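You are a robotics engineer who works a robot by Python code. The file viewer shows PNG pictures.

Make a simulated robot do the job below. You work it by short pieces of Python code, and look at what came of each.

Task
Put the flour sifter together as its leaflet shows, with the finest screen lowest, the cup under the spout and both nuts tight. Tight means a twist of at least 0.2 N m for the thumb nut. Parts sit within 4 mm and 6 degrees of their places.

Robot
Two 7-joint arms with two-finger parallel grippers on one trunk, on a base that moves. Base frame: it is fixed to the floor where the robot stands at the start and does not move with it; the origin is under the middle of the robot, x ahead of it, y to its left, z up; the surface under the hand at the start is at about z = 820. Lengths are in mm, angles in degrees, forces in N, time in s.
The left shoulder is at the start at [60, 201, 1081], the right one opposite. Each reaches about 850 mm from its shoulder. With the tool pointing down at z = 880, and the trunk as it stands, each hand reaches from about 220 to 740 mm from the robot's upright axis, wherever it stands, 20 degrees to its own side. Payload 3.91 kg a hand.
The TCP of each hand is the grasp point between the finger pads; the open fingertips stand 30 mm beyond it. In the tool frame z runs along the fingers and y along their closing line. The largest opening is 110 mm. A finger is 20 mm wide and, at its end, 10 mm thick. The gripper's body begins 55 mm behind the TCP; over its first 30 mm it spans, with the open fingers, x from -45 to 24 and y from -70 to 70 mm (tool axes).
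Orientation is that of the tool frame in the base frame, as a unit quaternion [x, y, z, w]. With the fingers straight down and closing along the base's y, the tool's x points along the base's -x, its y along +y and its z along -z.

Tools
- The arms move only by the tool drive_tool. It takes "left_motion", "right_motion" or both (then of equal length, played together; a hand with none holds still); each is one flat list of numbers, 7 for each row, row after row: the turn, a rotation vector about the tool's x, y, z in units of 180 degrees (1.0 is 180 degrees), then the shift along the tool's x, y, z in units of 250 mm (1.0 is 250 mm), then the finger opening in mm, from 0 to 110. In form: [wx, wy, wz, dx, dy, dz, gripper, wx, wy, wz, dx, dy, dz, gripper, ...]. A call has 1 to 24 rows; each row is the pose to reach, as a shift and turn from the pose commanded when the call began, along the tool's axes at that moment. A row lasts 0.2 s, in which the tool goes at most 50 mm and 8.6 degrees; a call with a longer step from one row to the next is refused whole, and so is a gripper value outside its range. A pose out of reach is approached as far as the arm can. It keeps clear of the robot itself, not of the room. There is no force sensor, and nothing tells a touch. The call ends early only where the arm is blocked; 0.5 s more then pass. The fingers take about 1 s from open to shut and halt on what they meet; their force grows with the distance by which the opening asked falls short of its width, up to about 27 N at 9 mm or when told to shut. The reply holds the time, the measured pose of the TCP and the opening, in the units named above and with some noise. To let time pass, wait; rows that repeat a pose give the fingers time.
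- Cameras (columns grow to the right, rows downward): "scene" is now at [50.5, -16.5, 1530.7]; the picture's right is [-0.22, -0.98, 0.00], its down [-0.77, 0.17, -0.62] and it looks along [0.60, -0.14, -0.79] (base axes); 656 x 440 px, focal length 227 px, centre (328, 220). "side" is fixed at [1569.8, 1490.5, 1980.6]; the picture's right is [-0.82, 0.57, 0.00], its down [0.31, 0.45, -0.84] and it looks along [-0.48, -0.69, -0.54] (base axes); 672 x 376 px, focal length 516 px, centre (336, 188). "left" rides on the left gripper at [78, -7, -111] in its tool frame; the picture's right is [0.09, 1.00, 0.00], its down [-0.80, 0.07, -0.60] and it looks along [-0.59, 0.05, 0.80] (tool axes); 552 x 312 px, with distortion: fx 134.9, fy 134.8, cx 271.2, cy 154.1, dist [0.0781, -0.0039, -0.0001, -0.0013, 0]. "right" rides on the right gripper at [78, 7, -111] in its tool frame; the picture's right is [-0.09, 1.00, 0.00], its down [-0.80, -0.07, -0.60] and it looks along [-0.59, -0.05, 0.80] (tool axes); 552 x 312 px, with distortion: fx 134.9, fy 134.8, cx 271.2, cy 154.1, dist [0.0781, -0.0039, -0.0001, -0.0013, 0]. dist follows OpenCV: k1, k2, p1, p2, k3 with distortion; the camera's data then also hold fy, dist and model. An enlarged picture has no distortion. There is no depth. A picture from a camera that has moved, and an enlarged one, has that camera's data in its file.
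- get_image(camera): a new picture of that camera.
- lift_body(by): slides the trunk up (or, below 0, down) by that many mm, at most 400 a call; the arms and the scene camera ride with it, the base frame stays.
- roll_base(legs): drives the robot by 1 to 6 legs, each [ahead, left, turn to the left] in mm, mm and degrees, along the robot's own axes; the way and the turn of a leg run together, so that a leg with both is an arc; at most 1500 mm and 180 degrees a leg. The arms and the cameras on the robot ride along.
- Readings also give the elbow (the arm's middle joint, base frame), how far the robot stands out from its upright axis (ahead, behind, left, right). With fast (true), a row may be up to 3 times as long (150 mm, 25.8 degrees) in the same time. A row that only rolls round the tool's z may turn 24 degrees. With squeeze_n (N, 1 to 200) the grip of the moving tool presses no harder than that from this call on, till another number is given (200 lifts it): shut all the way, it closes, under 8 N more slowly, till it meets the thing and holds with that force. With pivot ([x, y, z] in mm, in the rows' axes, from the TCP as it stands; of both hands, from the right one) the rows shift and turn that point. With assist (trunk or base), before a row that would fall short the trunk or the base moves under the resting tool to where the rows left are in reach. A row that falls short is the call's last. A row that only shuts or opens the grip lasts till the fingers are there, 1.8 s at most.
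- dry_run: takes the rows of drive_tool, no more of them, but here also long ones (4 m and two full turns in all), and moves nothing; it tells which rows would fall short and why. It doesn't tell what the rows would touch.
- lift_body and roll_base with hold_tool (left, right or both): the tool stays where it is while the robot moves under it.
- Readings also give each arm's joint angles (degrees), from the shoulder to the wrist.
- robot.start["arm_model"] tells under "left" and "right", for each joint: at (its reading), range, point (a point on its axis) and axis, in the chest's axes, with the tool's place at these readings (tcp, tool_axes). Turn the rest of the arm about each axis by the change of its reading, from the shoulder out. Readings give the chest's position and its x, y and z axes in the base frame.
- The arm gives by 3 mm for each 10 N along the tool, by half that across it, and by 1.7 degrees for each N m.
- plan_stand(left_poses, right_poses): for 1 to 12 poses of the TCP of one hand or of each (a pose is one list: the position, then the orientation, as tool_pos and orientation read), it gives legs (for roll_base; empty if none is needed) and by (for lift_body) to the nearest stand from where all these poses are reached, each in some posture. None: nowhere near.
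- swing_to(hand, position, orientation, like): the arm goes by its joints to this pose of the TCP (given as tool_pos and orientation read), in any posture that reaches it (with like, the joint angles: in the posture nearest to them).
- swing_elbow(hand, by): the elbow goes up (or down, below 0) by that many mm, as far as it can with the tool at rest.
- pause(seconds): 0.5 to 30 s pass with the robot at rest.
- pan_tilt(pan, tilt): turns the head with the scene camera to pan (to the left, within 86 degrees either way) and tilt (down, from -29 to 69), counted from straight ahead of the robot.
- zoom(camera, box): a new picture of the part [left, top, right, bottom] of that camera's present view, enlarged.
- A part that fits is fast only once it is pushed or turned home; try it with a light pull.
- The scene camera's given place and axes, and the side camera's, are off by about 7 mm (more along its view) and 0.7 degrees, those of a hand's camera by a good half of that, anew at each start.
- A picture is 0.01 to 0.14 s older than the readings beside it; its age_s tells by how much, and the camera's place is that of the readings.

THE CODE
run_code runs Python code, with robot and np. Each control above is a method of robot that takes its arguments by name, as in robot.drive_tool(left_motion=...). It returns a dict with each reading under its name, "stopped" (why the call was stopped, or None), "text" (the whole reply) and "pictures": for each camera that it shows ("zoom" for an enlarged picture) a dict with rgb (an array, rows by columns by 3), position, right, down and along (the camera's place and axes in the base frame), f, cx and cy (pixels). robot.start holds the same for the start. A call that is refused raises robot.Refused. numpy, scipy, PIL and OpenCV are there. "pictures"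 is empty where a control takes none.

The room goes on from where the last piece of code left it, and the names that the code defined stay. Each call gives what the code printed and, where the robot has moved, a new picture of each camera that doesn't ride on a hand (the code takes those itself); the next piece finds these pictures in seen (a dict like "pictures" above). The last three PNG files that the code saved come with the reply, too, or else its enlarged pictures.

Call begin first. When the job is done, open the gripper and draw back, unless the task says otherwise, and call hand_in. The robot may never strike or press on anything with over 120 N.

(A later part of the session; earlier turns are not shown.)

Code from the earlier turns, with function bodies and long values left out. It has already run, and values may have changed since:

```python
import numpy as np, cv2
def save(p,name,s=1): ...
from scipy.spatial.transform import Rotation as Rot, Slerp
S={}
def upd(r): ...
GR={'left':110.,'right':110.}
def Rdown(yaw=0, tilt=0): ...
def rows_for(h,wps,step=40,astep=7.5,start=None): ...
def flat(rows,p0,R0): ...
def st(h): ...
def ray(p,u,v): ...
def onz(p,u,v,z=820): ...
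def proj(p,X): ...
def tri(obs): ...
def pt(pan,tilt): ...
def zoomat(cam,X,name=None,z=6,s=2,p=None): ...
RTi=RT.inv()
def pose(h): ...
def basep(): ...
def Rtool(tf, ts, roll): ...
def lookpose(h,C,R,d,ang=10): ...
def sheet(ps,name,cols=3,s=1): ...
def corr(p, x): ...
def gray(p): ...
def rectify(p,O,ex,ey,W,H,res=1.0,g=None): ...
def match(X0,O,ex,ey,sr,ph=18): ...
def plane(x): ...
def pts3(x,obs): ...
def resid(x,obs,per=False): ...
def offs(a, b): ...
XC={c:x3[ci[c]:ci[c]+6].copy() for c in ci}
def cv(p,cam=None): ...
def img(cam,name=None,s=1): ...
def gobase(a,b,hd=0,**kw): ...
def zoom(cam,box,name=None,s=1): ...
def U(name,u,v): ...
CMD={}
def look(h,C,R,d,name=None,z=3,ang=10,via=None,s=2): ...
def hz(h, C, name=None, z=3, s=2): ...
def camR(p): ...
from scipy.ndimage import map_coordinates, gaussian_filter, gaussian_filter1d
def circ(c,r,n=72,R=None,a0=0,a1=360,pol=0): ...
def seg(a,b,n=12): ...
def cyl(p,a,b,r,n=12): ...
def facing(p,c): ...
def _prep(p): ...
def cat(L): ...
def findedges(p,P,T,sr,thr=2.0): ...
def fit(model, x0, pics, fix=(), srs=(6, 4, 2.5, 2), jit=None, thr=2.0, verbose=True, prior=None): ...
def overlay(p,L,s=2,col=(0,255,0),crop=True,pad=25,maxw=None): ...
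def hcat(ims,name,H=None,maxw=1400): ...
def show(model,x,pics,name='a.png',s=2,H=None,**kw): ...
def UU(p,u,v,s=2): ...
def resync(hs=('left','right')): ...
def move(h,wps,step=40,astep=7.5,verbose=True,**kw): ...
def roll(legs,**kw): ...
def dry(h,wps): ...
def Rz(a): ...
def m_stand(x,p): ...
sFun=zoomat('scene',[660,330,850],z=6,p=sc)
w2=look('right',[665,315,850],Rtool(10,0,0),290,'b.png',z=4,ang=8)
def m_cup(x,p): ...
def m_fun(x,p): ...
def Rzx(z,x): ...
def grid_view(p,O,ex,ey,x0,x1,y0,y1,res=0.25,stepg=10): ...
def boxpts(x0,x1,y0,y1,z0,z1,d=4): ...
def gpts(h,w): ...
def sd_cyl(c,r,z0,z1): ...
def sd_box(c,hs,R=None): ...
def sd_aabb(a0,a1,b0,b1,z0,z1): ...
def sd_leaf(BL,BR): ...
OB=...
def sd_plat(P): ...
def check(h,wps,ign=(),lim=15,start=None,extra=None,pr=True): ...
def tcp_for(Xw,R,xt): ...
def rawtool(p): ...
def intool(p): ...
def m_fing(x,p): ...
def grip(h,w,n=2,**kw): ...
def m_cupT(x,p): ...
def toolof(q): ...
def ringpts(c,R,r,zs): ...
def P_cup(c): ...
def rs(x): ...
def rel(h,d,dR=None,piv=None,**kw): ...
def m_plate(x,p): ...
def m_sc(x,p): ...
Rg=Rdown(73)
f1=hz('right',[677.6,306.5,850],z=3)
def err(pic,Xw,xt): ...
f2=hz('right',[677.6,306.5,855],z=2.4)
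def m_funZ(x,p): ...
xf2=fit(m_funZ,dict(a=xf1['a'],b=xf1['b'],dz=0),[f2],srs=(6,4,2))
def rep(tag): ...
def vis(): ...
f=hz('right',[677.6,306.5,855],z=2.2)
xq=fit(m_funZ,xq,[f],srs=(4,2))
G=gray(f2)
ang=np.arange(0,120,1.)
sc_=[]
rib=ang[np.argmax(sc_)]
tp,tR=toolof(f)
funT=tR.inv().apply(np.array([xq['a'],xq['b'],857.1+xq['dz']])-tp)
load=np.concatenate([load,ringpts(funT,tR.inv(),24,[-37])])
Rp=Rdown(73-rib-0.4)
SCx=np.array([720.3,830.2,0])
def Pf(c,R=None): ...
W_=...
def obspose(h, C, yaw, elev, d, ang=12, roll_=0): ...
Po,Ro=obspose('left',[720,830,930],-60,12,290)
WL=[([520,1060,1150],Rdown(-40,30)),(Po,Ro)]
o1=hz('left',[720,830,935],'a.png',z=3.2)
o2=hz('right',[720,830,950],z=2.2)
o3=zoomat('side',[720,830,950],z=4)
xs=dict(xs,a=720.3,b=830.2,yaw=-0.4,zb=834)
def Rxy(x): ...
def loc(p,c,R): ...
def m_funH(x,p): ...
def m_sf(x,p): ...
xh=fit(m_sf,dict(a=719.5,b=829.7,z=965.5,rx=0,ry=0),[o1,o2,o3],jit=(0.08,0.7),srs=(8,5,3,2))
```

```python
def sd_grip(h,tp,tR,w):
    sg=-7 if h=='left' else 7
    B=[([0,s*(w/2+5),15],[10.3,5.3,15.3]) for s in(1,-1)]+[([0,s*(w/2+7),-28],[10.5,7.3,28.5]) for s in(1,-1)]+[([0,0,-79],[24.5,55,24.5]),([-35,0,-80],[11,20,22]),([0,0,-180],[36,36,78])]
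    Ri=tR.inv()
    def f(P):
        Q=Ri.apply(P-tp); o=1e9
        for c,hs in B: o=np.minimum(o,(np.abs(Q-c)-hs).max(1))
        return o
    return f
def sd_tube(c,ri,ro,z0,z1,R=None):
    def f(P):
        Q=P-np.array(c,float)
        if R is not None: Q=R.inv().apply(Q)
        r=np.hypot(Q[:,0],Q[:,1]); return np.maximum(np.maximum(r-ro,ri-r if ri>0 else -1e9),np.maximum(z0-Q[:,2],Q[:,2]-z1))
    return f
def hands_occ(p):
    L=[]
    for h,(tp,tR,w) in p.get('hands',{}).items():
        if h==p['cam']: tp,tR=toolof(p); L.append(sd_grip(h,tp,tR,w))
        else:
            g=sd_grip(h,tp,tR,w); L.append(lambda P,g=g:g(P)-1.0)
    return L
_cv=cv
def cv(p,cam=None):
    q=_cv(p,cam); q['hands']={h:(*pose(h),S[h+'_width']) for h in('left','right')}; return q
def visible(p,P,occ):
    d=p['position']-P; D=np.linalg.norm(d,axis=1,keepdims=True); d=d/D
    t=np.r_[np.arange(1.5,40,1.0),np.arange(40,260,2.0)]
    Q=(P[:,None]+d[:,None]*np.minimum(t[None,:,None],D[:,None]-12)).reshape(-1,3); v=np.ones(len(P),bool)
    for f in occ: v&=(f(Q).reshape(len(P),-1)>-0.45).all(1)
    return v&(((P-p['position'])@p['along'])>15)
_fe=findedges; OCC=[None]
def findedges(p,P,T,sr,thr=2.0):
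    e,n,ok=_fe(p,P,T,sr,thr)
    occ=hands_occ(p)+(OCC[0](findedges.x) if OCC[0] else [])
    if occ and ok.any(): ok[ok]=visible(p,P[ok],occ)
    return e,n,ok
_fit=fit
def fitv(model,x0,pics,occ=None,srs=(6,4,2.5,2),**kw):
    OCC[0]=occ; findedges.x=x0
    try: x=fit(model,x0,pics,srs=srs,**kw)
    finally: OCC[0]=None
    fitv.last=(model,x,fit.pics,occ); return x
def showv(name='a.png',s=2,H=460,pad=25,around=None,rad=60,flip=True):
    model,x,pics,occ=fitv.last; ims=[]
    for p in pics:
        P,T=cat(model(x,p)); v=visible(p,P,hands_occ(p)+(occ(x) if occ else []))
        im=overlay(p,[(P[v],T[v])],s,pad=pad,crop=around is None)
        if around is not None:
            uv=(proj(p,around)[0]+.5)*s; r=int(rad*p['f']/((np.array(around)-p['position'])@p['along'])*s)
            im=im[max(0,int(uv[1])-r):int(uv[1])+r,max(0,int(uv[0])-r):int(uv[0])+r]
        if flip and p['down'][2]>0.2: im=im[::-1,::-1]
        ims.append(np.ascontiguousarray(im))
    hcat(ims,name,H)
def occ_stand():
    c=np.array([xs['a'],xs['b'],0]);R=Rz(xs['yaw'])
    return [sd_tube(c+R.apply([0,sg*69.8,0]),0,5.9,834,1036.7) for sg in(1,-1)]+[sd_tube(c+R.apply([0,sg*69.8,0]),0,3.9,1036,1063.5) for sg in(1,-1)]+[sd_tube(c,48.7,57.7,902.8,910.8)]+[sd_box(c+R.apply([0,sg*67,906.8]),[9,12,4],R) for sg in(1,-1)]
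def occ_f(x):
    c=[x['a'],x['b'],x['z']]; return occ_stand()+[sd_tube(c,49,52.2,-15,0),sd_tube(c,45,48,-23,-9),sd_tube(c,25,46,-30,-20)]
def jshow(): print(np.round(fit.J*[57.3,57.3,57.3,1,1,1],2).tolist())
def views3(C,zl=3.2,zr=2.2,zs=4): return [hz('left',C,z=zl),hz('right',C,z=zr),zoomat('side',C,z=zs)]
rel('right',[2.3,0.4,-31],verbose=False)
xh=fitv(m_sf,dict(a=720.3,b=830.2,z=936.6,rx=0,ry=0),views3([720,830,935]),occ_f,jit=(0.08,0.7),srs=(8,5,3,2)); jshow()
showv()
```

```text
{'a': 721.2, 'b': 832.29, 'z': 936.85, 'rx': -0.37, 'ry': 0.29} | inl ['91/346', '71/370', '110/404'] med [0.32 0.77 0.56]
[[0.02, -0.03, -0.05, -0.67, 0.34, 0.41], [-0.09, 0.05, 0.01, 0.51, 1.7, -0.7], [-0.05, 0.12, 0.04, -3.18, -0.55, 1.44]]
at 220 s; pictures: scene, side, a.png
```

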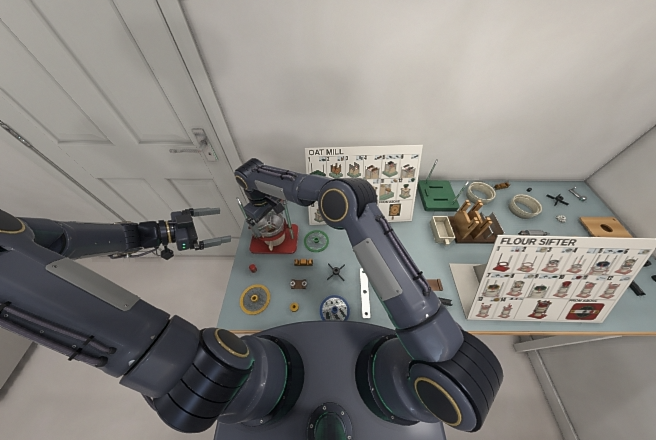

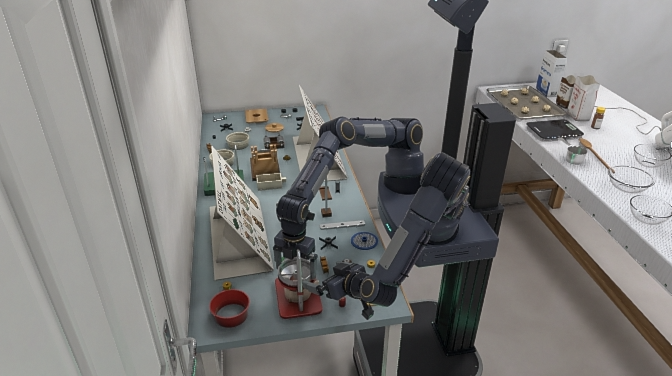

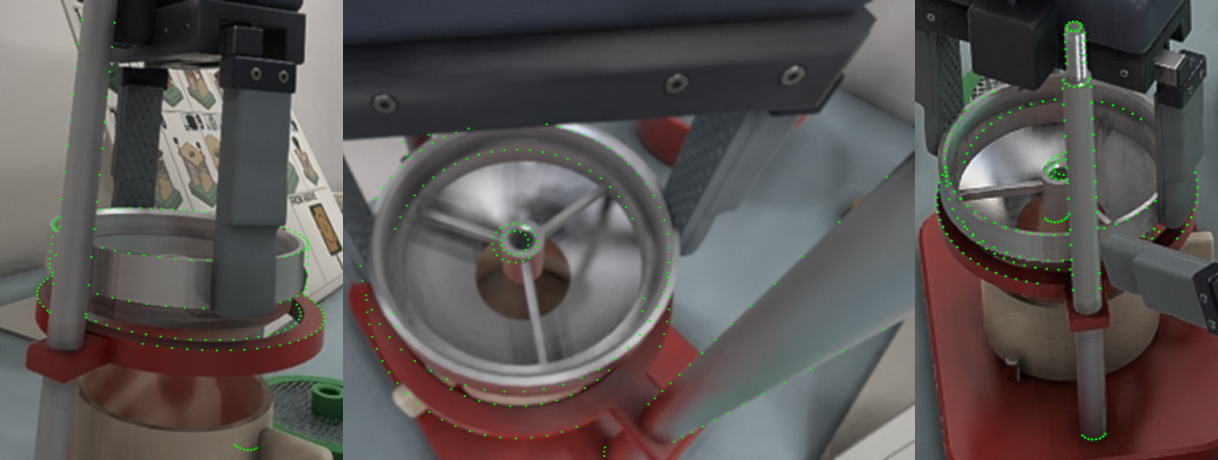

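```python
pics3=[corr(p,-j) for p,j in zip(fit.pics,fit.J)]
def m_funG(x,p):
    R=Rxy(x); c=np.array([x['a'],x['b'],x['z']]); f,el=loc(p,c,R); D=lambda z:c+R.apply([0,0,z]); g=dict(FG); g.update(x)
    L=[circ(c,g['ro'],48,R,a0=f+80,a1=f+280)]
    if el>20: L+=[circ(c,g['rt'],24,R,a0=f-70,a1=f+70),circ(D(g['zh']),g['rh'],20,R),circ(D(g['zh']),g['rb'],14,R),circ(D(g['zs']),g['rs'],24,R,a0=f+100,a1=f+260)]
    if el<70: L+=[circ(D(g['zc']),g['ro'],24,R,a0=f-75,a1=f+75)]
    if el<50: L+=cyl(p,D(-2),D(-13),g['ro'],5)
    return L
FG=dict(ro=52.0,rt=50.0,zh=-9.2,rh=8.1,rb=4.95,zs=-8.9,rs=44.7,zc=-15)
xg=fitv(m_funG,dict(FG,a=677.5,b=306,z=857.2),[sFun,w2,f1,f2],jit=(0.08,0.7),srs=(3,2,1.5)); jshow()
FG={k:xg[k] for k in FG}
showv('b.png',s=3,H=380)
def m_sf(x,p): return m_stand(xs,p)+m_funG(x,p)
tp,tR=toolof(pics3[1]); c0=tp+tR.apply(funT); print(c0)
for ps in (pics3,[pics3[0],pics3[2]]):
    xh=fitv(m_sf,dict(a=c0[0],b=c0[1],z=c0[2]),ps,occ_f,jit=(0.08,0.7),srs=(4,3,2,1.5)); jshow()
    if len(ps)==3: showv(s=3,H=520)
```

```text
{'ro': 50.86, 'rt': 50.9, 'zh': -11.5, 'rh': 8.18, 'rb': 4.93, 'zs': -11.1, 'rs': 44.76, 'zc': -19.17, 'a': 677.78, 'b': 306.11, 'z': 858.7} | inl ['137/154', '129/154', '135/154', '122/154'] med [0.12 0.1  0.07 0.09]
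[[-0.02, -0.0, 0.0, -0.04, 0.13, 0.06], [0.03, -0.02, 0.0, -0.41, 0.45, -0.86], [0.02, 0.01, 0.01, -0.21, 0.06, 0.38], [0.0, 0.01, 0.02, -0.21, 0.02, 0.31]]
[724.29589724 830.8378445  934.46037615]
{'a': 723.6, 'b': 832.18, 'z': 936.89} | inl ['84/334', '124/406', '142/416'] med [0.32 0.43 0.36]
[[-0.01, -0.03, -0.03, -0.7, 0.25, 0.34], [0.01, 0.12, 0.02, 1.1, 0.19, 0.57], [-0.07, 0.1, 0.0, -2.83, -1.06, 2.36]]
{'a': 723.43, 'b': 828.8, 'z': 933.75} | inl ['78/334', '140/416'] med [0.37 0.31]
[[0.01, -0.03, -0.05, -0.66, 0.2, 0.55], [-0.02, 0.09, -0.04, -2.78, 0.01, 1.27]]
at 220 s; pictures: b.png, a.png
```

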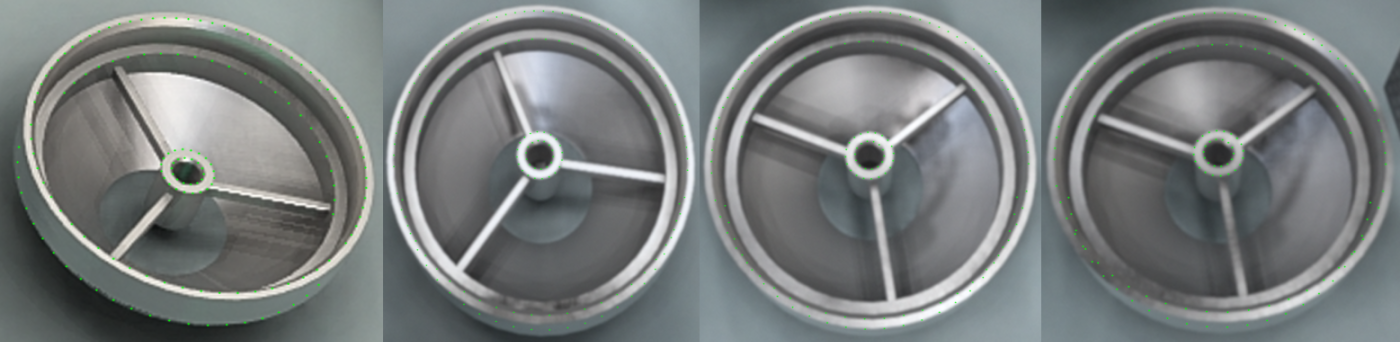

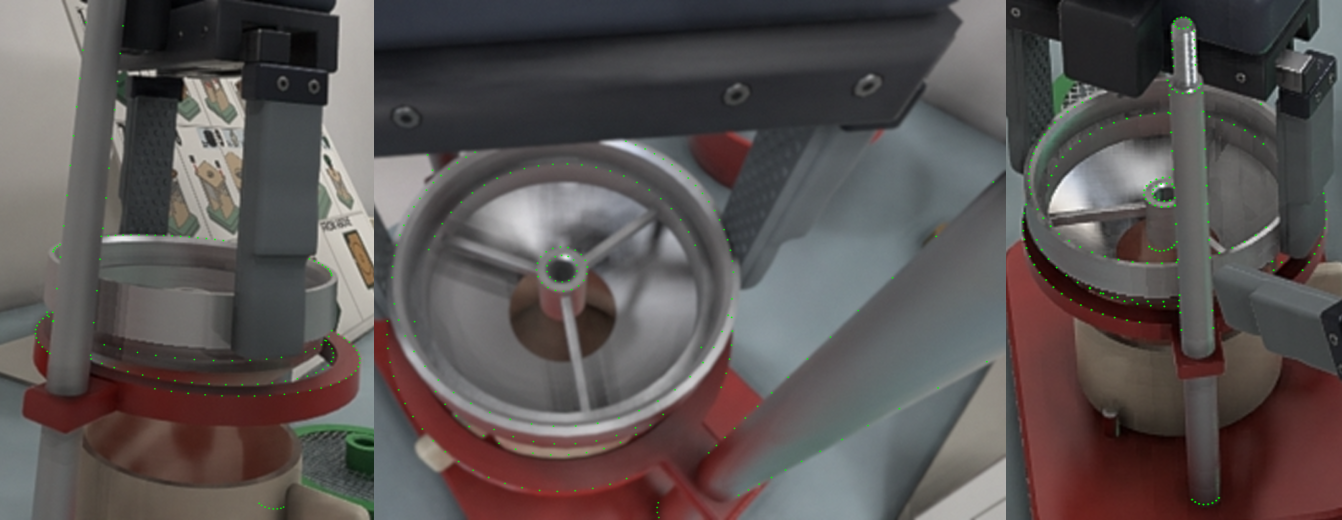

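```python
def m_funG(x,p):
    R=Rxy(x); c=np.array([x['a'],x['b'],x['z']]); f,el=loc(p,c,R); D=lambda z:c+R.apply([0,0,z]); g=dict(FG); g.update(x)
    L=[circ(c,g['ro'],64,R)]
    if el>20: L+=[circ(c,g['rt'],64,R),circ(D(g['zh']),g['rh'],20,R),circ(D(g['zh']),g['rb'],14,R),circ(D(g['zs']),g['rs'],24,R,a0=f+100,a1=f+260)]
    if el<70: L+=[circ(D(g['zc']),g['ro'],24,R,a0=f-75,a1=f+75)]
    if el<50: L+=cyl(p,D(-2),D(-13),g['ro'],5)
    return L
FG=dict(ro=53.0,rt=50.9,zh=-11.4,rh=8.15,rb=4.95,zs=-11.1,rs=44.75,zc=-16.5)
xg=fitv(m_funG,dict(FG,a=677.78,b=306.1,z=858.7),[sFun,w2,f1,f2],jit=(0.08,0.7),srs=(2,1.5)); FG={k:xg[k] for k in FG}
import itertools
def gradim(p):
    if '_g' not in p:
        F=gaussian_filter(_prep(p),(0.6,0.6,0)); p['_g']=(np.gradient(F,axis=1),np.gradient(F,axis=0))
    return p['_g']
def search(model,x0,pics,rng,occ=None,step=0.5,keys=('a','b','z'),verbose=False):
    # grid search of a pure translation of the model
    D=np.array(list(itertools.product(*[np.arange(-r,r+1e-6,step) if r>0 else [0] for r in rng]))); tot=np.zeros(len(D))
    for p in pics:
        P,T=cat(model(x0,p)); v=visible(p,P,hands_occ(p)+(occ(x0) if occ else [])); P,T=P[v],T[v]
        if not len(P): continue
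        uv=proj(p,P); t=proj(p,P+T*.1)-uv; t/=np.linalg.norm(t,axis=1,keepdims=True); n=np.stack([t[:,1],-t[:,0]],1)
        Jm=np.stack([((proj(p,P+e)-uv)*n).sum(1) for e in np.eye(3)],1); off=D@Jm.T
        m=np.abs(off).max()+1; s=np.arange(-m,m+.5,0.25); gx,gy=gradim(p)
        xs_=uv[:,0,None]+n[:,0,None]*s; ys_=uv[:,1,None]+n[:,1,None]*s
        g=np.sqrt(sum((map_coordinates(gx[...,k],[ys_,xs_],order=1)*n[:,0,None]+map_coordinates(gy[...,k],[ys_,xs_],order=1)*n[:,1,None])**2 for k in range(3)))
        g=np.sqrt(np.minimum(g,25)); idx=np.round((off+m)/0.25).astype(int)
        tot+=g[np.arange(len(P))[None],idx].sum(1)
    d=D[tot.argmax()]; x=dict(x0)
    for k,v in zip(keys,d):
        if k in x: x[k]=x[k]+float(v)
    if verbose: print('search',d)
    return x
def localize(pics,model,occ=None,x=None,srs=(5,3,2),jit=(0.08,0.7),verbose=False):
    out=[]
    for p in pics:
        fitv(model,x or {},[p],occ,srs=srs,jit=jit,verbose=verbose,fix=tuple(x or ())); out.append(fit.pics[0])
        if verbose: jshow()
    return out
def occ_f(x):
    c=[x['a'],x['b'],x['z']]; return occ_stand()+[sd_tube(c,49,53,-16,0),sd_tube(c,45,48,-24,-11),sd_tube(c,25,46,-31,-21)]
x0=dict(a=c0[0],b=c0[1],z=c0[2]+1.6)
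pl=localize(pics3,lambda x,p:m_stand(xs,p),occ_f,x0,verbose=True)
x1=search(m_funG,x0,pl,(5,5,5),occ_f,verbose=True)
xh=fitv(m_sf,x1,pl,occ_f,jit=(0.05,0.4),srs=(2,1.5)); jshow(); showv(s=3,H=520)
```

```text
{'ro': 53.07, 'rt': 50.8, 'zh': -11.53, 'rh': 8.17, 'rb': 4.92, 'zs': -11.12, 'rs': 44.7, 'zc': -14.97, 'a': 677.73, 'b': 306.05, 'z': 858.92} | inl ['199/210', '196/210', '192/210', '188/210'] med [0.13 0.1  0.1  0.14]
{'a': np.float64(724.3), 'b': np.float64(830.84), 'z': np.float64(936.06)} | inl ['55/252'] med [0.41]
[[0.01, -0.03, -0.04, -0.68, 0.17, 0.54]]
{'a': np.float64(724.3), 'b': np.float64(830.84), 'z': np.float64(936.06)} | inl ['44/252'] med [0.46]
[[-0.12, 0.1, 0.05, 0.96, 0.95, -0.43]]
{'a': np.float64(724.3), 'b': np.float64(830.84), 'z': np.float64(936.06)} | inl ['78/252'] med [0.34]
[[-0.06, 0.1, 0.0, -2.86, -0.69, 2.2]]
search [-0.5  1.5  1. ]
{'a': 723.52, 'b': 832.25, 'z': 936.64} | inl ['95/350', '160/462', '187/472'] med [0.43 0.41 0.28]
[[-0.01, 0.01, -0.01, -0.03, 0.2, -0.22], [0.06, 0.01, -0.01, 0.23, -0.82, 0.81], [-0.06, 0.05, 0.06, -1.04, -1.18, 1.41]]
at 220 s; pictures: a.png
```

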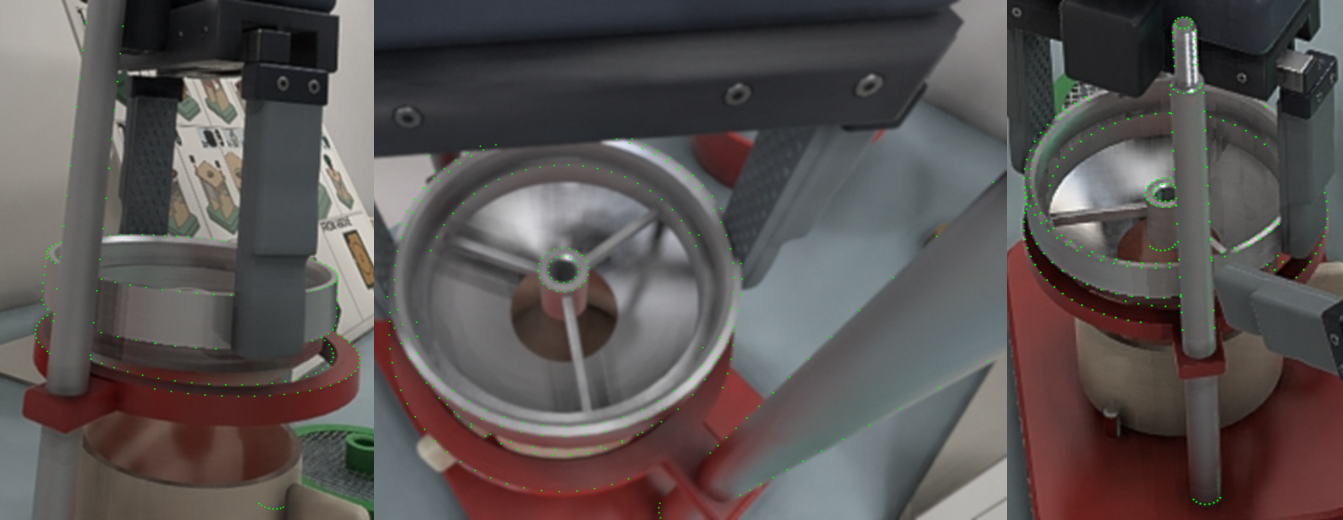

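```python
def measF(x0):
    ps=views3([720,830,935]); tp,tR=toolof(ps[1]); c=tp+tR.apply(funT)+[0,0,1.8]
    x0=dict(a=c[0],b=c[1],z=c[2])
    pl=localize(ps,lambda x,p:m_stand(xs,p),occ_f,x0)
    x1=search(m_funG,x0,pl,(3,3,3),occ_f)
    return fitv(m_sf,x1,pl,occ_f,jit=(0.05,0.4),srs=(2,1.5))
for i in range(5):
    d=np.array([xs['a']-xh['a'],xs['b']-xh['b'],935.5-xh['z']])
    if np.abs(d[:2]).max()<0.7: break
    rel('right',d,verbose=False); xh=measF(xh)
rel('right',[0,0,928-xh['z']],verbose=False); xh=measF(xh); showv(s=3,H=400)
print(pose('right')[0]-CMD['right'][0])
```

```text
{'a': 722.38, 'b': 830.2, 'z': 936.41} | inl ['91/350', '152/462', '126/472'] med [0.39 0.28 0.51]
{'a': 719.47, 'b': 829.54, 'z': 934.63} | inl ['95/350', '151/462', '124/472'] med [0.37 0.29 0.47]
{'a': 717.81, 'b': 829.4, 'z': 935.52} | inl ['92/350', '163/462', '161/472'] med [0.26 0.3  0.31]
{'a': 722.04, 'b': 830.59, 'z': 935.57} | inl ['87/350', '153/462', '129/472'] med [0.3  0.28 0.47]
{'a': 720.29, 'b': 830.84, 'z': 934.02} | inl ['91/350', '152/462', '128/472'] med [0.29 0.3  0.5 ]
{'a': 718.69, 'b': 830.53, 'z': 930.29} | inl ['98/350', '162/462', '168/472'] med [0.26 0.27 0.28]
[0.81684337 0.5454858  1.13209097]
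at 224 s; pictures: scene, side, a.png
```

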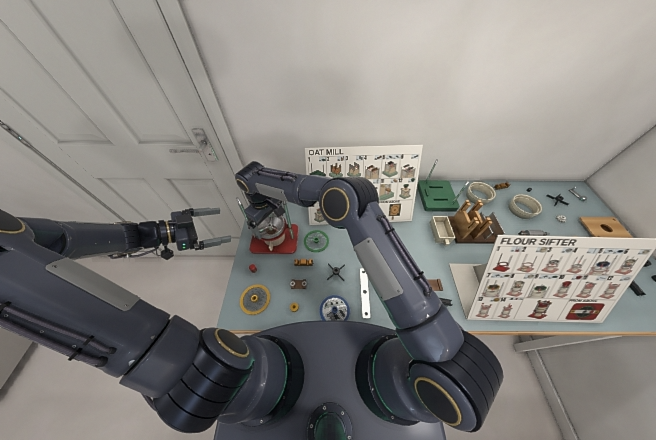

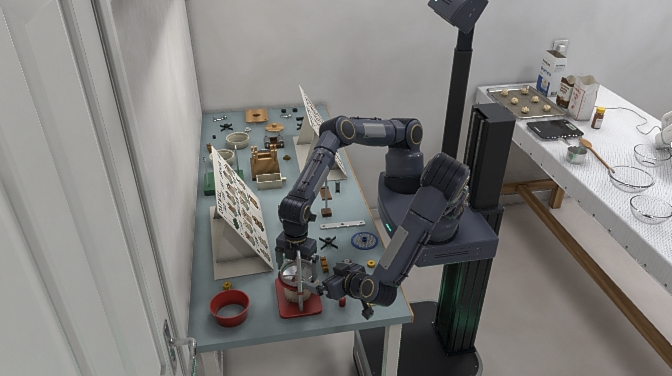

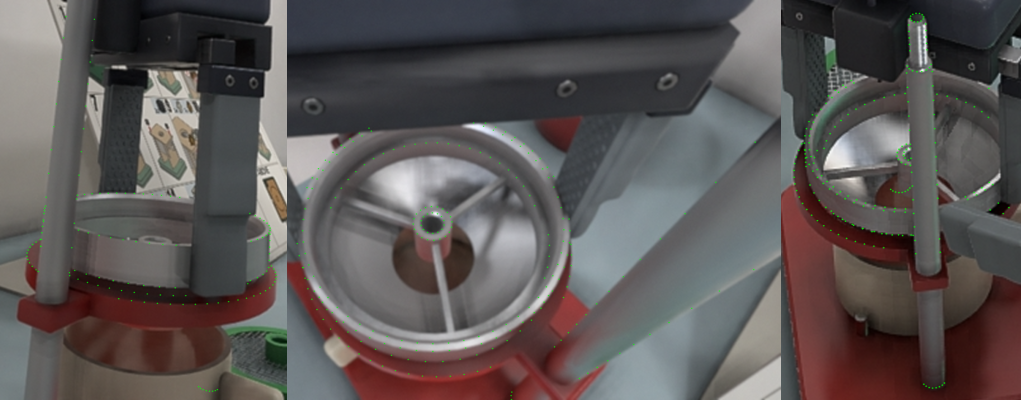

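```python
rel('right',[0.8,0,-4.3],verbose=False); xh=measF(xh); print(pose('right')[0]-CMD['right'][0])
grip('right',110,2)
rel('right',[0,0,25],verbose=False)
p,R=CMD['right']
move('right',[(p+[0,0,150],R)],step=25)
move('right',[([560,500,1150],Rdown(20))])
ps=[hz('left',[720,830,950],z=2.4),zoomat('scene',[720,830,960],z=5),zoomat('side',[720,830,950],z=3.5)]
def m_all(x,p): return m_stand(dict(xs,**{k[2:]:v for k,v in x.items() if k.startswith('s_')}),p)+m_funG(x,p)
xh=fitv(m_all,dict(a=720.3,b=830.2,z=925.8,rx=0,ry=0,s_a=720.3,s_b=830.2,s_yaw=-0.4),ps,occ_f,jit=(0.08,0.7),srs=(4,2,1.5)); jshow(); showv(s=2,H=560)
```

```text
{'a': 718.72, 'b': 830.81, 'z': 926.44} | inl ['90/350', '153/462', '158/472'] med [0.27 0.29 0.29]
[-1.05959833  0.50980306  1.03209097]
right width 109.6 dev [-1.5  0.6  0.8]
right p=[ 720.3  830.7 1114.7] z=[ 0.002  0.001 -1.   ] y=[-0.824  0.566 -0.001] w=110.0 j=[-41.  74.  18.  29. -30.  94.  -5.]
right p=[ 560.7  503.9 1150.1] z=[-0.001  0.002 -1.   ] y=[-0.343  0.94   0.002] w=110.0 j=[-17.  10.  13. 112. -21.  70.  18.]
{'a': 719.66, 'b': 831.42, 'z': 925.83, 'rx': 0.03, 'ry': 0.06, 's_a': 721.05, 's_b': 830.68, 's_yaw': -0.37} | inl ['141/350', '332/462', '265/472'] med [0.24 0.14 0.23]
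[[-0.03, 0.07, -0.09, -0.36, 0.26, 0.52], [0.01, -0.01, -0.02, -0.22, 0.01, -0.1], [-0.07, 0.16, 0.07, -4.59, -0.57, 0.99]]
at 230 s; pictures: scene, side, a.png
```

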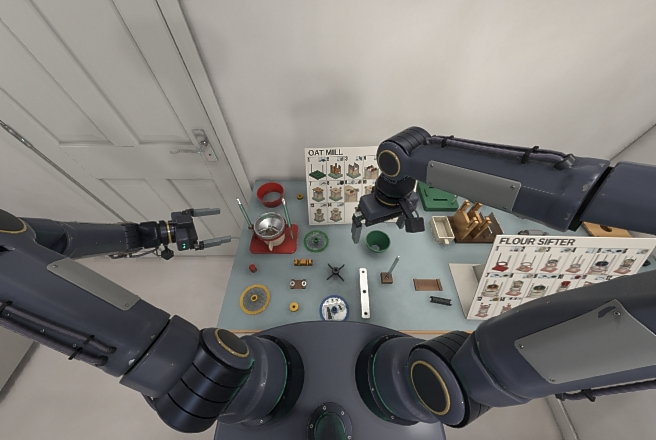

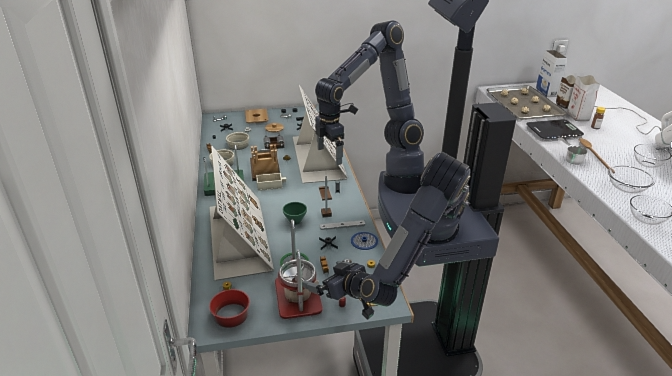

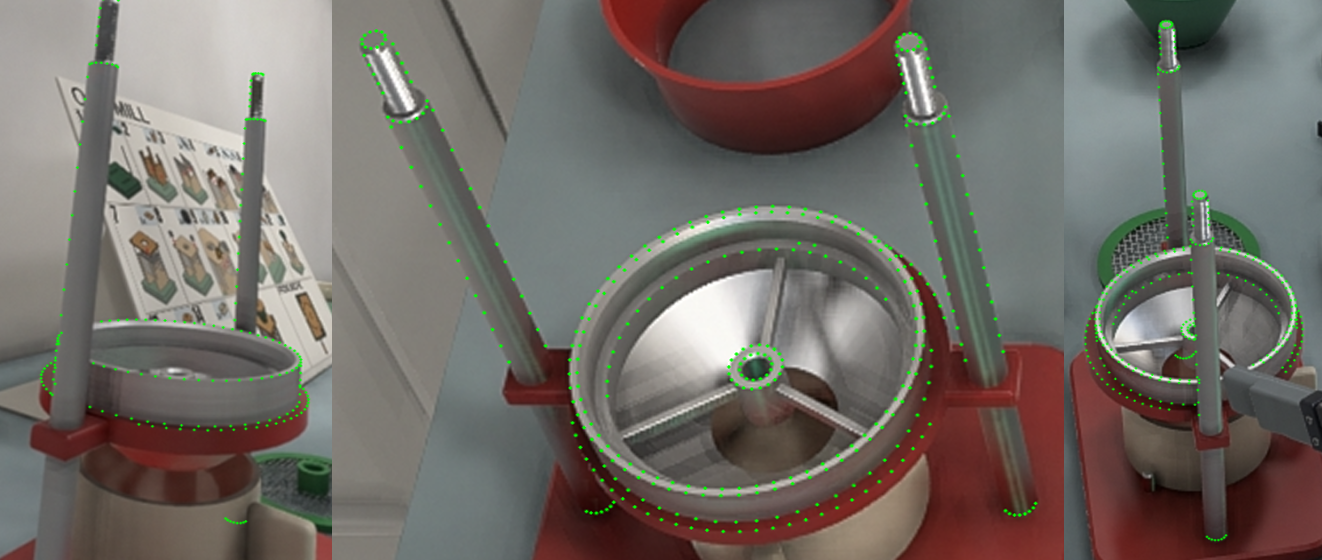

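```python
XC['side']=XC['side']+fit.J[2]
xs=dict(xs,a=720.8,b=830.5); FUN=dict(a=720.8-1.39,b=830.5+0.74,z=925.83)
OB['funnel']=sd_cyl((720,831),53,890,926)
move('right',[([558,420,1060],Rdown(0),40)])
s1=hz('right',[558,420,975],'a.png',z=6)
s2=zoomat('scene',[558,420,930],'b.png',z=6,s=1.5)
s3=zoomat('side',[558,420,915],z=6)
```

```text
right p=[ 557.3  420.8 1061.1] z=[-0.004  0.001 -1.   ] y=[-0.003  1.     0.001] w=39.7 j=[ -6.  10.   2. 123. -25.  53.  25.]
at 232 s; pictures: scene, side, a.png, b.png
```

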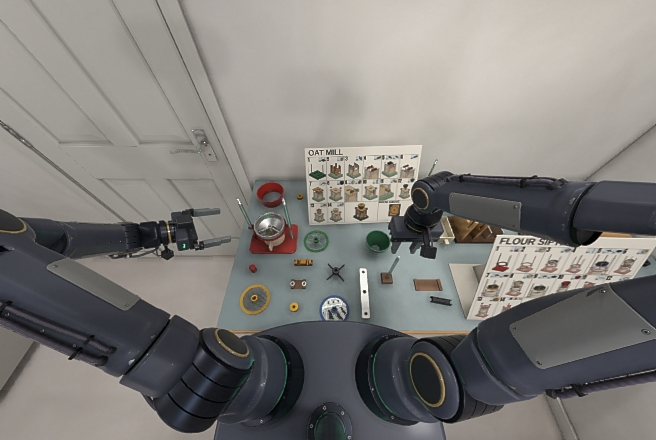

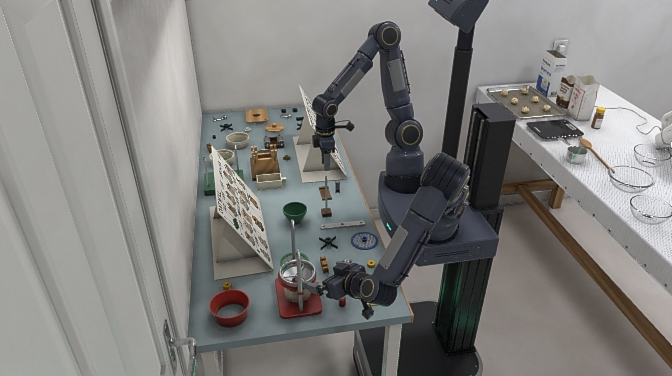

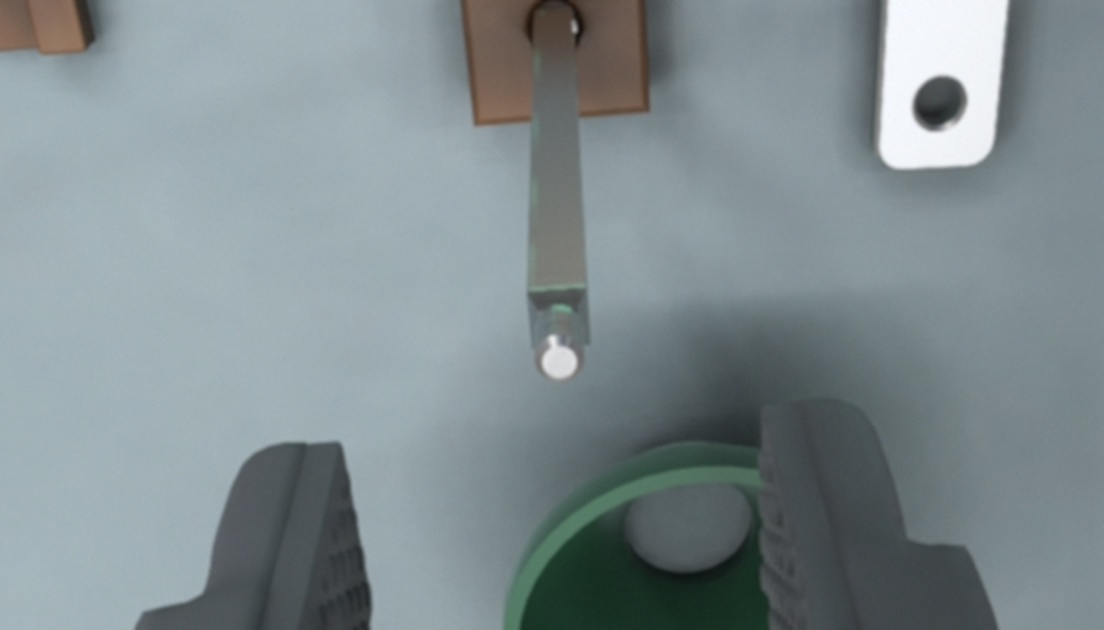

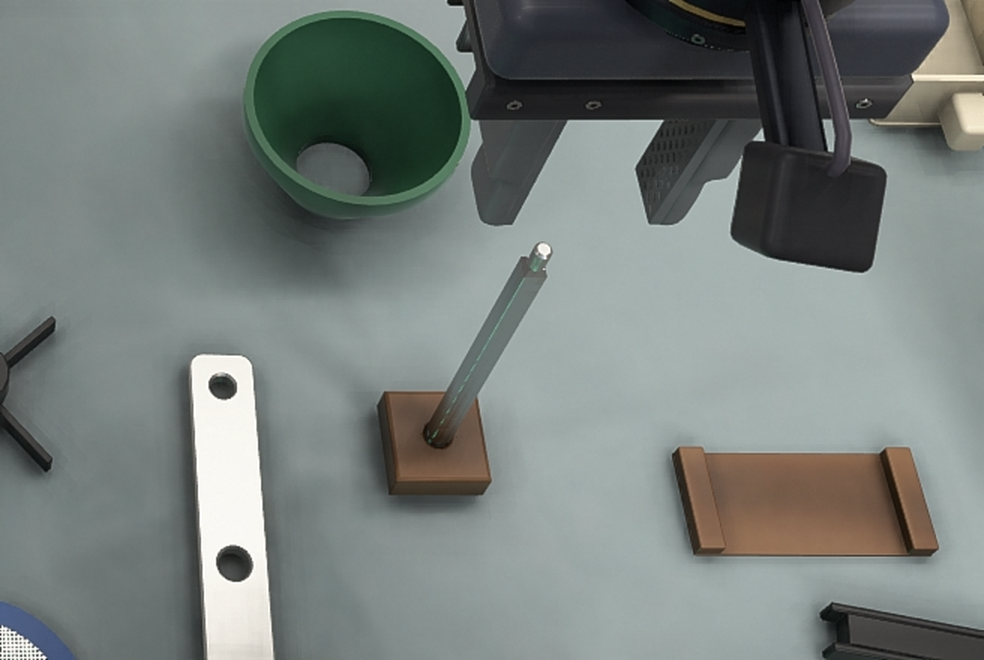

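```python
SH=dict(s=4.0,lq=-11.5,r=3.0,rt=2.2,L=-150)
def shR(x): return Rxy(x)*Rz(x.get('yaw',0))
def m_shaft(x,p,z0=None,z1=None,n=24):
    g=dict(SH); g.update(x); R=shR(x); c=np.array([x['a'],x['b'],x['z']]); W=lambda a,b,z:c+R.apply([a,b,z]); s=g['s']
    f,el=loc(p,c,R); cs=np.array([[s,s],[-s,s],[-s,-s],[s,-s]])
    cam=R.inv().apply(p['position']-c)[:2]; an=[np.cross(np.r_[-cam,0],np.r_[k-cam,0])[2]/np.linalg.norm(k-cam) for k in cs]
    L=[seg(W(*cs[i],z1 or g['lq']-3),W(*cs[i],z0 or g['L']),n) for i in(np.argmin(an),np.argmax(an))]
    if z1 is None:
        L+=cyl(p,W(0,0,-2),W(0,0,g['lq']+3.5),g['r'],5)
        L+=[circ(c,g['rt'],12,R) if el>15 else circ(c,g['rt'],6,R,a0=f-60,a1=f+60)]
    return L
X,e=tri([U('a.png',559,361),U('b.png',543,250)]); print(X,e)
x0=dict(SH,a=X[0],b=X[1],z=X[2],rx=0,ry=0,yaw=0)
xsft=fitv(m_shaft,x0,[s1,s2,s3],fix=('L','lq'),jit=(0.08,0.7),srs=(5,3,2,1.5)); jshow(); showv(s=3,H=560)
o,d=ray(*UU(fit.pics[0],557,288)); print('square top edge',o+d*(xsft['a']-4-o[0])/d[0])
```

```text
[557.18291895 421.04186531 996.44230229] [0.09, 0.09]
{'s': 3.57, 'lq': -11.5, 'r': 2.95, 'rt': 2.03, 'L': -150, 'a': 557.2, 'b': 421.01, 'z': 996.97, 'rx': -0.05, 'ry': -0.09, 'yaw': 1.65} | inl ['63/70', '70/70', '66/70'] med [0.14 0.06 0.18]
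[[0.0, -0.01, -0.01, -0.0, 0.06, 0.03], [0.0, -0.0, 0.0, -0.01, 0.02, -0.01], [0.04, 0.04, -0.02, -0.14, -0.07, 0.12]]
square top edge [553.19544064 421.18828529 984.13054499]
at 232 s; pictures: a.png
```

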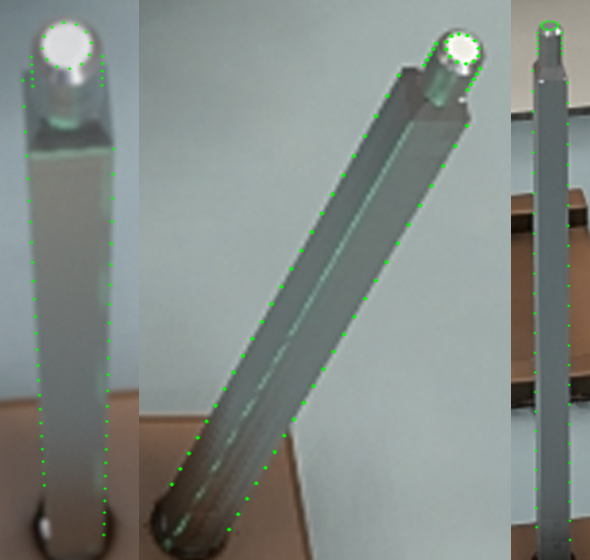

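```python
SH.update(s=3.57,r=2.95,rt=2.03,lq=-12)
def m_shlow(x,p): return m_shaft(x,p,z0=-150,z1=-62)
XS=np.array([xsft['a'],xsft['b'],945.])
d=err(s1,XS+[0,0,0],[0,0,30]); rel('right',d,step=45,verbose=False)
for i in range(6):
    f=hz('right',[557,421,900],z=4)
    x0={k:xsft[k] for k in('a','b','z','rx','ry','yaw')}
    x=fitv(m_shlow,x0,[f],fix=('a','z','rx','ry','yaw'),srs=(8,4,2),verbose=False)
    ea=0.5*(toolof(f)[0][0]+pose('right')[0][0])
    d=err(f,[x['a'],x['b'],945],[0,0,30]); d[0]=x['a']-ea; print(np.round(d,2))
    if abs(d[1])<0.45 and abs(d[0])<1.3: break
    rel('right',d*[0.7,1,0],verbose=False)
grip('right',0,3)
f=hz('right',[557,421,900],'a.png',z=4,s=1)
```

```text
[ 0.23 -0.74 -2.92]
[ 0.2   0.45 -1.57]
right width 7.0 dev [-0.  -0.8  2.3]
at 234 s; pictures: scene, side, a.png
```

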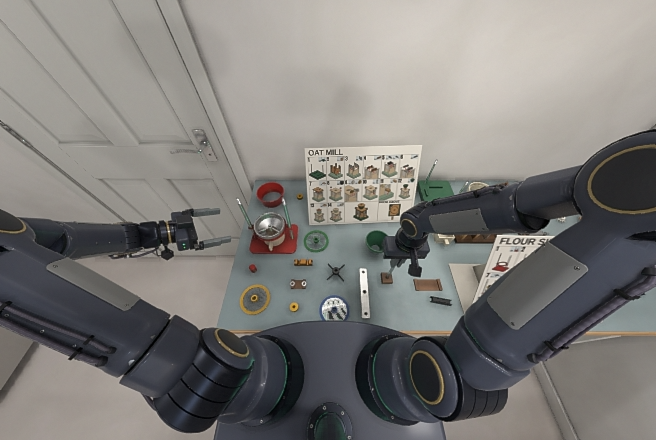

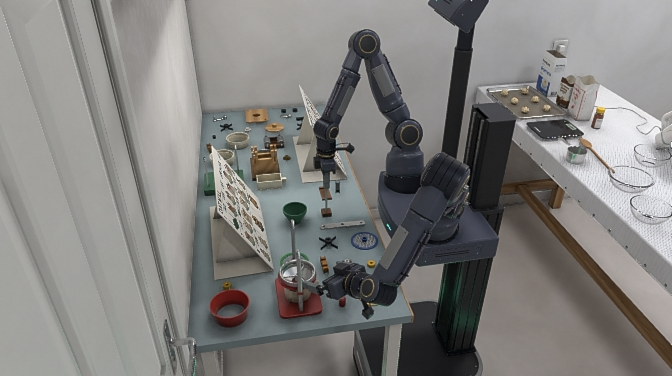

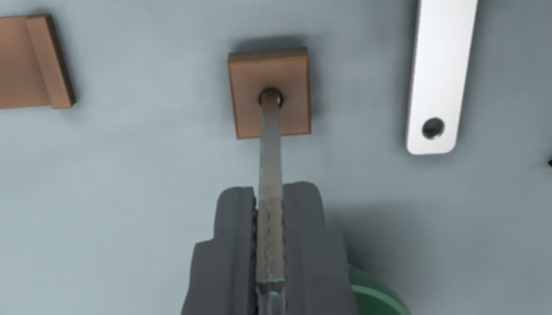

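```python
tipT=toolof(f)[1].inv().apply(np.array([557.2,421.0,997])-toolof(f)[0]); print(tipT)
rel('right',[0,0,35],step=36); g0=zoomat('side',[557,421,880],z=6)
rel('right',[0,0,30],step=36)
g1=zoomat('side',[557,421,950],z=6); g2=zoomat('scene',[557,421,920],z=6); g3=hz('right',[557,421,900],z=6)
def crop(p,X,rad,s=3):
    uv=proj(p,X)[0]; r=int(rad*p['f']/((np.array(X)-p['position'])@p['along']))
    im=np.asarray(p['rgb'])[max(0,int(uv[1])-r):int(uv[1])+r,max(0,int(uv[0])-r):int(uv[0])+r].astype(np.uint8)
    if p['down'][2]>0.2: im=im[::-1,::-1]
    return cv2.resize(np.ascontiguousarray(im),None,fx=s,fy=s,interpolation=cv2.INTER_CUBIC)
hcat([crop(g0,[557,421,860],45),crop(g1,[557,421,900],45),crop(g2,[557,421,890],45),crop(g3,[557,421,900],35)],'a.png',H=400)
```

```text
[  0.24221091   1.98251896 -21.50408193]
right p=[ 558.6  421.  1008.1] z=[ 0.002  0.002 -1.   ] y=[-0.005  1.     0.002] w=7.0 j=[ -4.  17.   2. 127. -32.  42.  30.]
right p=[ 556.2  421.3 1037.9] z=[-0.     0.002 -1.   ] y=[-0.005  1.     0.002] w=7.0 j=[ -5.  13.   3. 126. -28.  48.  28.]
at 236 s; pictures: scene, side, a.png
```

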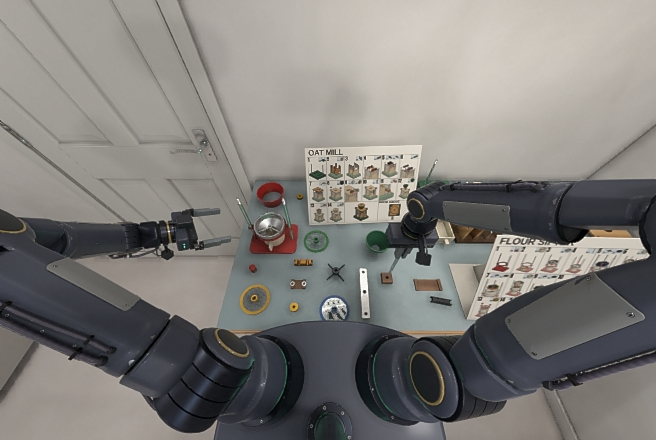

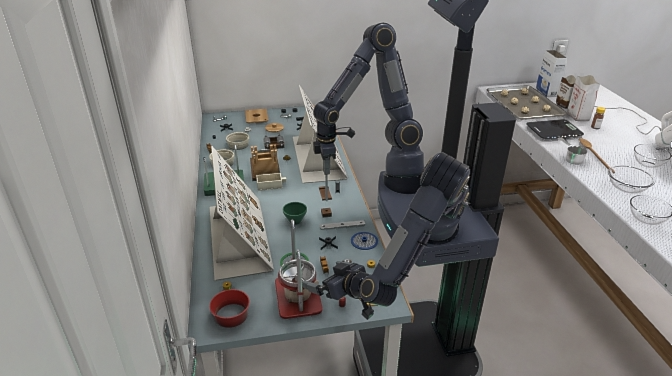

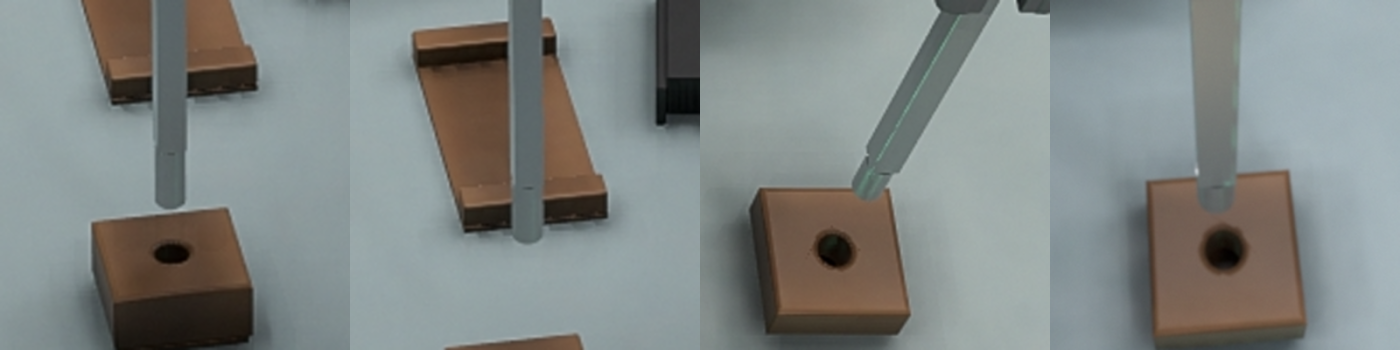

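```python
PB=dict(rb=3.6,lb=17)
def m_shb(x,p,top=105):
    # x: position of the shaft's lower end
    g=dict(PB); g.update(x); R=shR(x); c=np.array([x['a'],x['b'],x['z']]); W=lambda a,b,z:c+R.apply([a,b,z]); s=SH['s']
    f,el=loc(p,c,R); cs=np.array([[s,s],[-s,s],[-s,-s],[s,-s]])
    cam=R.inv().apply(p['position']-c)[:2]; an=[np.cross(np.r_[-cam,0],np.r_[k-cam,0])[2]/np.linalg.norm(k-cam) for k in cs]
    L=[seg(W(*cs[i],g['lb']+3),W(*cs[i],top),20) for i in(np.argmin(an),np.argmax(an))]
    L+=cyl(p,W(0,0,2),W(0,0,g['lb']-4),g['rb'],6)+[circ(W(0,0,0.6),g['rb']-0.1,9,R,a0=f-70,a1=f+70)]
    return L
tp,tR=toolof(g3); c=tp+tR.apply([0,0,150])
x0=search(m_shb,dict(PB,a=c[0],b=c[1],z=c[2],rx=0,ry=0,yaw=0),[g1,g2,g3],(3,3,8),verbose=True)
xb=fitv(m_shb,x0,[g1,g2,g3],fix=('lb',),jit=(0.08,0.7),srs=(4,3,2,1.5)); jshow(); showv(s=3,H=420,around=[xb['a'],xb['b'],xb['z']+15],rad=28)
tp,tR=toolof(fit.pics[2]); botT=tR.inv().apply(np.array([xb['a'],xb['b'],xb['z']])-tp); axT=tR.inv().apply(shR(xb).apply([0,0,1])); print(botT,axT,'len',botT[2]-tipT[2])
PB['rb']=xb['rb']
```

```text
search [ 0.  0. -6.]
{'rb': 4.0, 'lb': 17, 'a': 557.76, 'b': 421.92, 'z': 881.85, 'rx': -0.1, 'ry': -0.04, 'yaw': 2.64} | inl ['59/61', '59/61', '57/61'] med [0.15 0.03 0.1 ]
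[[-0.01, -0.01, 0.03, -0.02, 0.01, 0.23], [0.01, -0.01, -0.0, -0.08, -0.09, 0.04], [0.02, -0.02, -0.01, -0.27, -0.26, -0.11]]
[ -0.93820763   0.26922572 156.37100363] [ 1.09435982e-03 -5.15986383e-04 -9.99999268e-01] len 177.87508555777376
at 236 s; pictures: a.png
```

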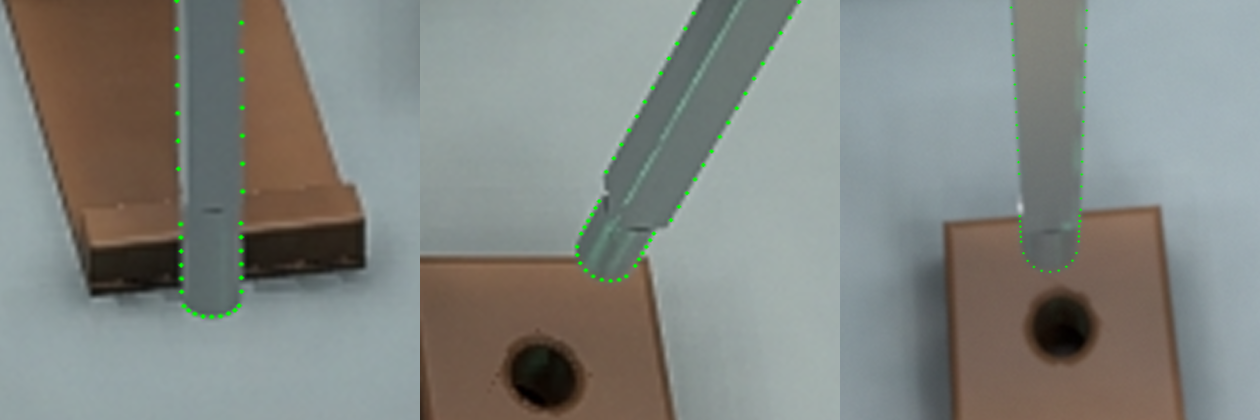

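```python
_check=check
def check(h,wps,other=None,**kw):
    o='left' if h=='right' else 'right'; tp,tR=other or pose(o)
    from scipy.spatial import cKDTree
    T=cKDTree(tR.apply(np.concatenate(list(gpts(o,GR[o]).values())))+tp)
    OB['otherhand']=lambda P:T.query(P)[0]
    try: return _check(h,wps,**kw)
    finally: del OB['otherhand']
del OB['shaft']
Po,Ro=obspose('left',[720,830,920],-68,25,300); print(Po)
check('left',[(Po,Ro,20)],lim=30); move('left',[(Po,Ro,20)])
Rp=Rdown(-0.4)
BE=np.array([FUN['a'],FUN['b'],FUN['z']-11.5])
def Pb(c): return np.array(c,float)-Rp.apply(botT)
load=np.array([botT+[0,0,-t] for t in range(0,130,4)])
W_=[(Pb([557,421,950]),Rp),(Pb([600,760,955]),Rp),(Pb([640,831,955]),Rp),(Pb(BE+[0,0,38]),Rp),(Pb(BE+[0,0,10]),Rp)]
check('right',W_,extra=load,lim=25,ign=('funnel',)); print(dry('right',W_))
move('right',W_)
ps=[hz('left',BE+[0,0,15],z=6),hz('right',BE+[0,0,10],z=6),zoomat('side',BE+[0,0,40],z=6)]
hcat([crop(p,BE+[0,0,10],38) for p in ps],'a.png',H=460)
```

```text
[ 675.43057567  958.99946637 1042.27758074]
clear
left p=[ 676.3  959.7 1042.7] z=[ 0.301 -0.739 -0.603] y=[0.926 0.376 0.001] w=19.6 j=[  40.   30.    3.   93.   37.   66. -127.]
{('load', 'sring'): (13.3, [718.0, 831.0, 1081.0])}
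every row is in reach
right p=[ 720.4  833.3 1084. ] z=[-0.002 -0.002 -1.   ] y=[ 0.005  1.    -0.002] w=6.9 j=[-41.  75.  13.  33. -26.  88.  51.]
at 242 s; pictures: scene, side, a.png
```

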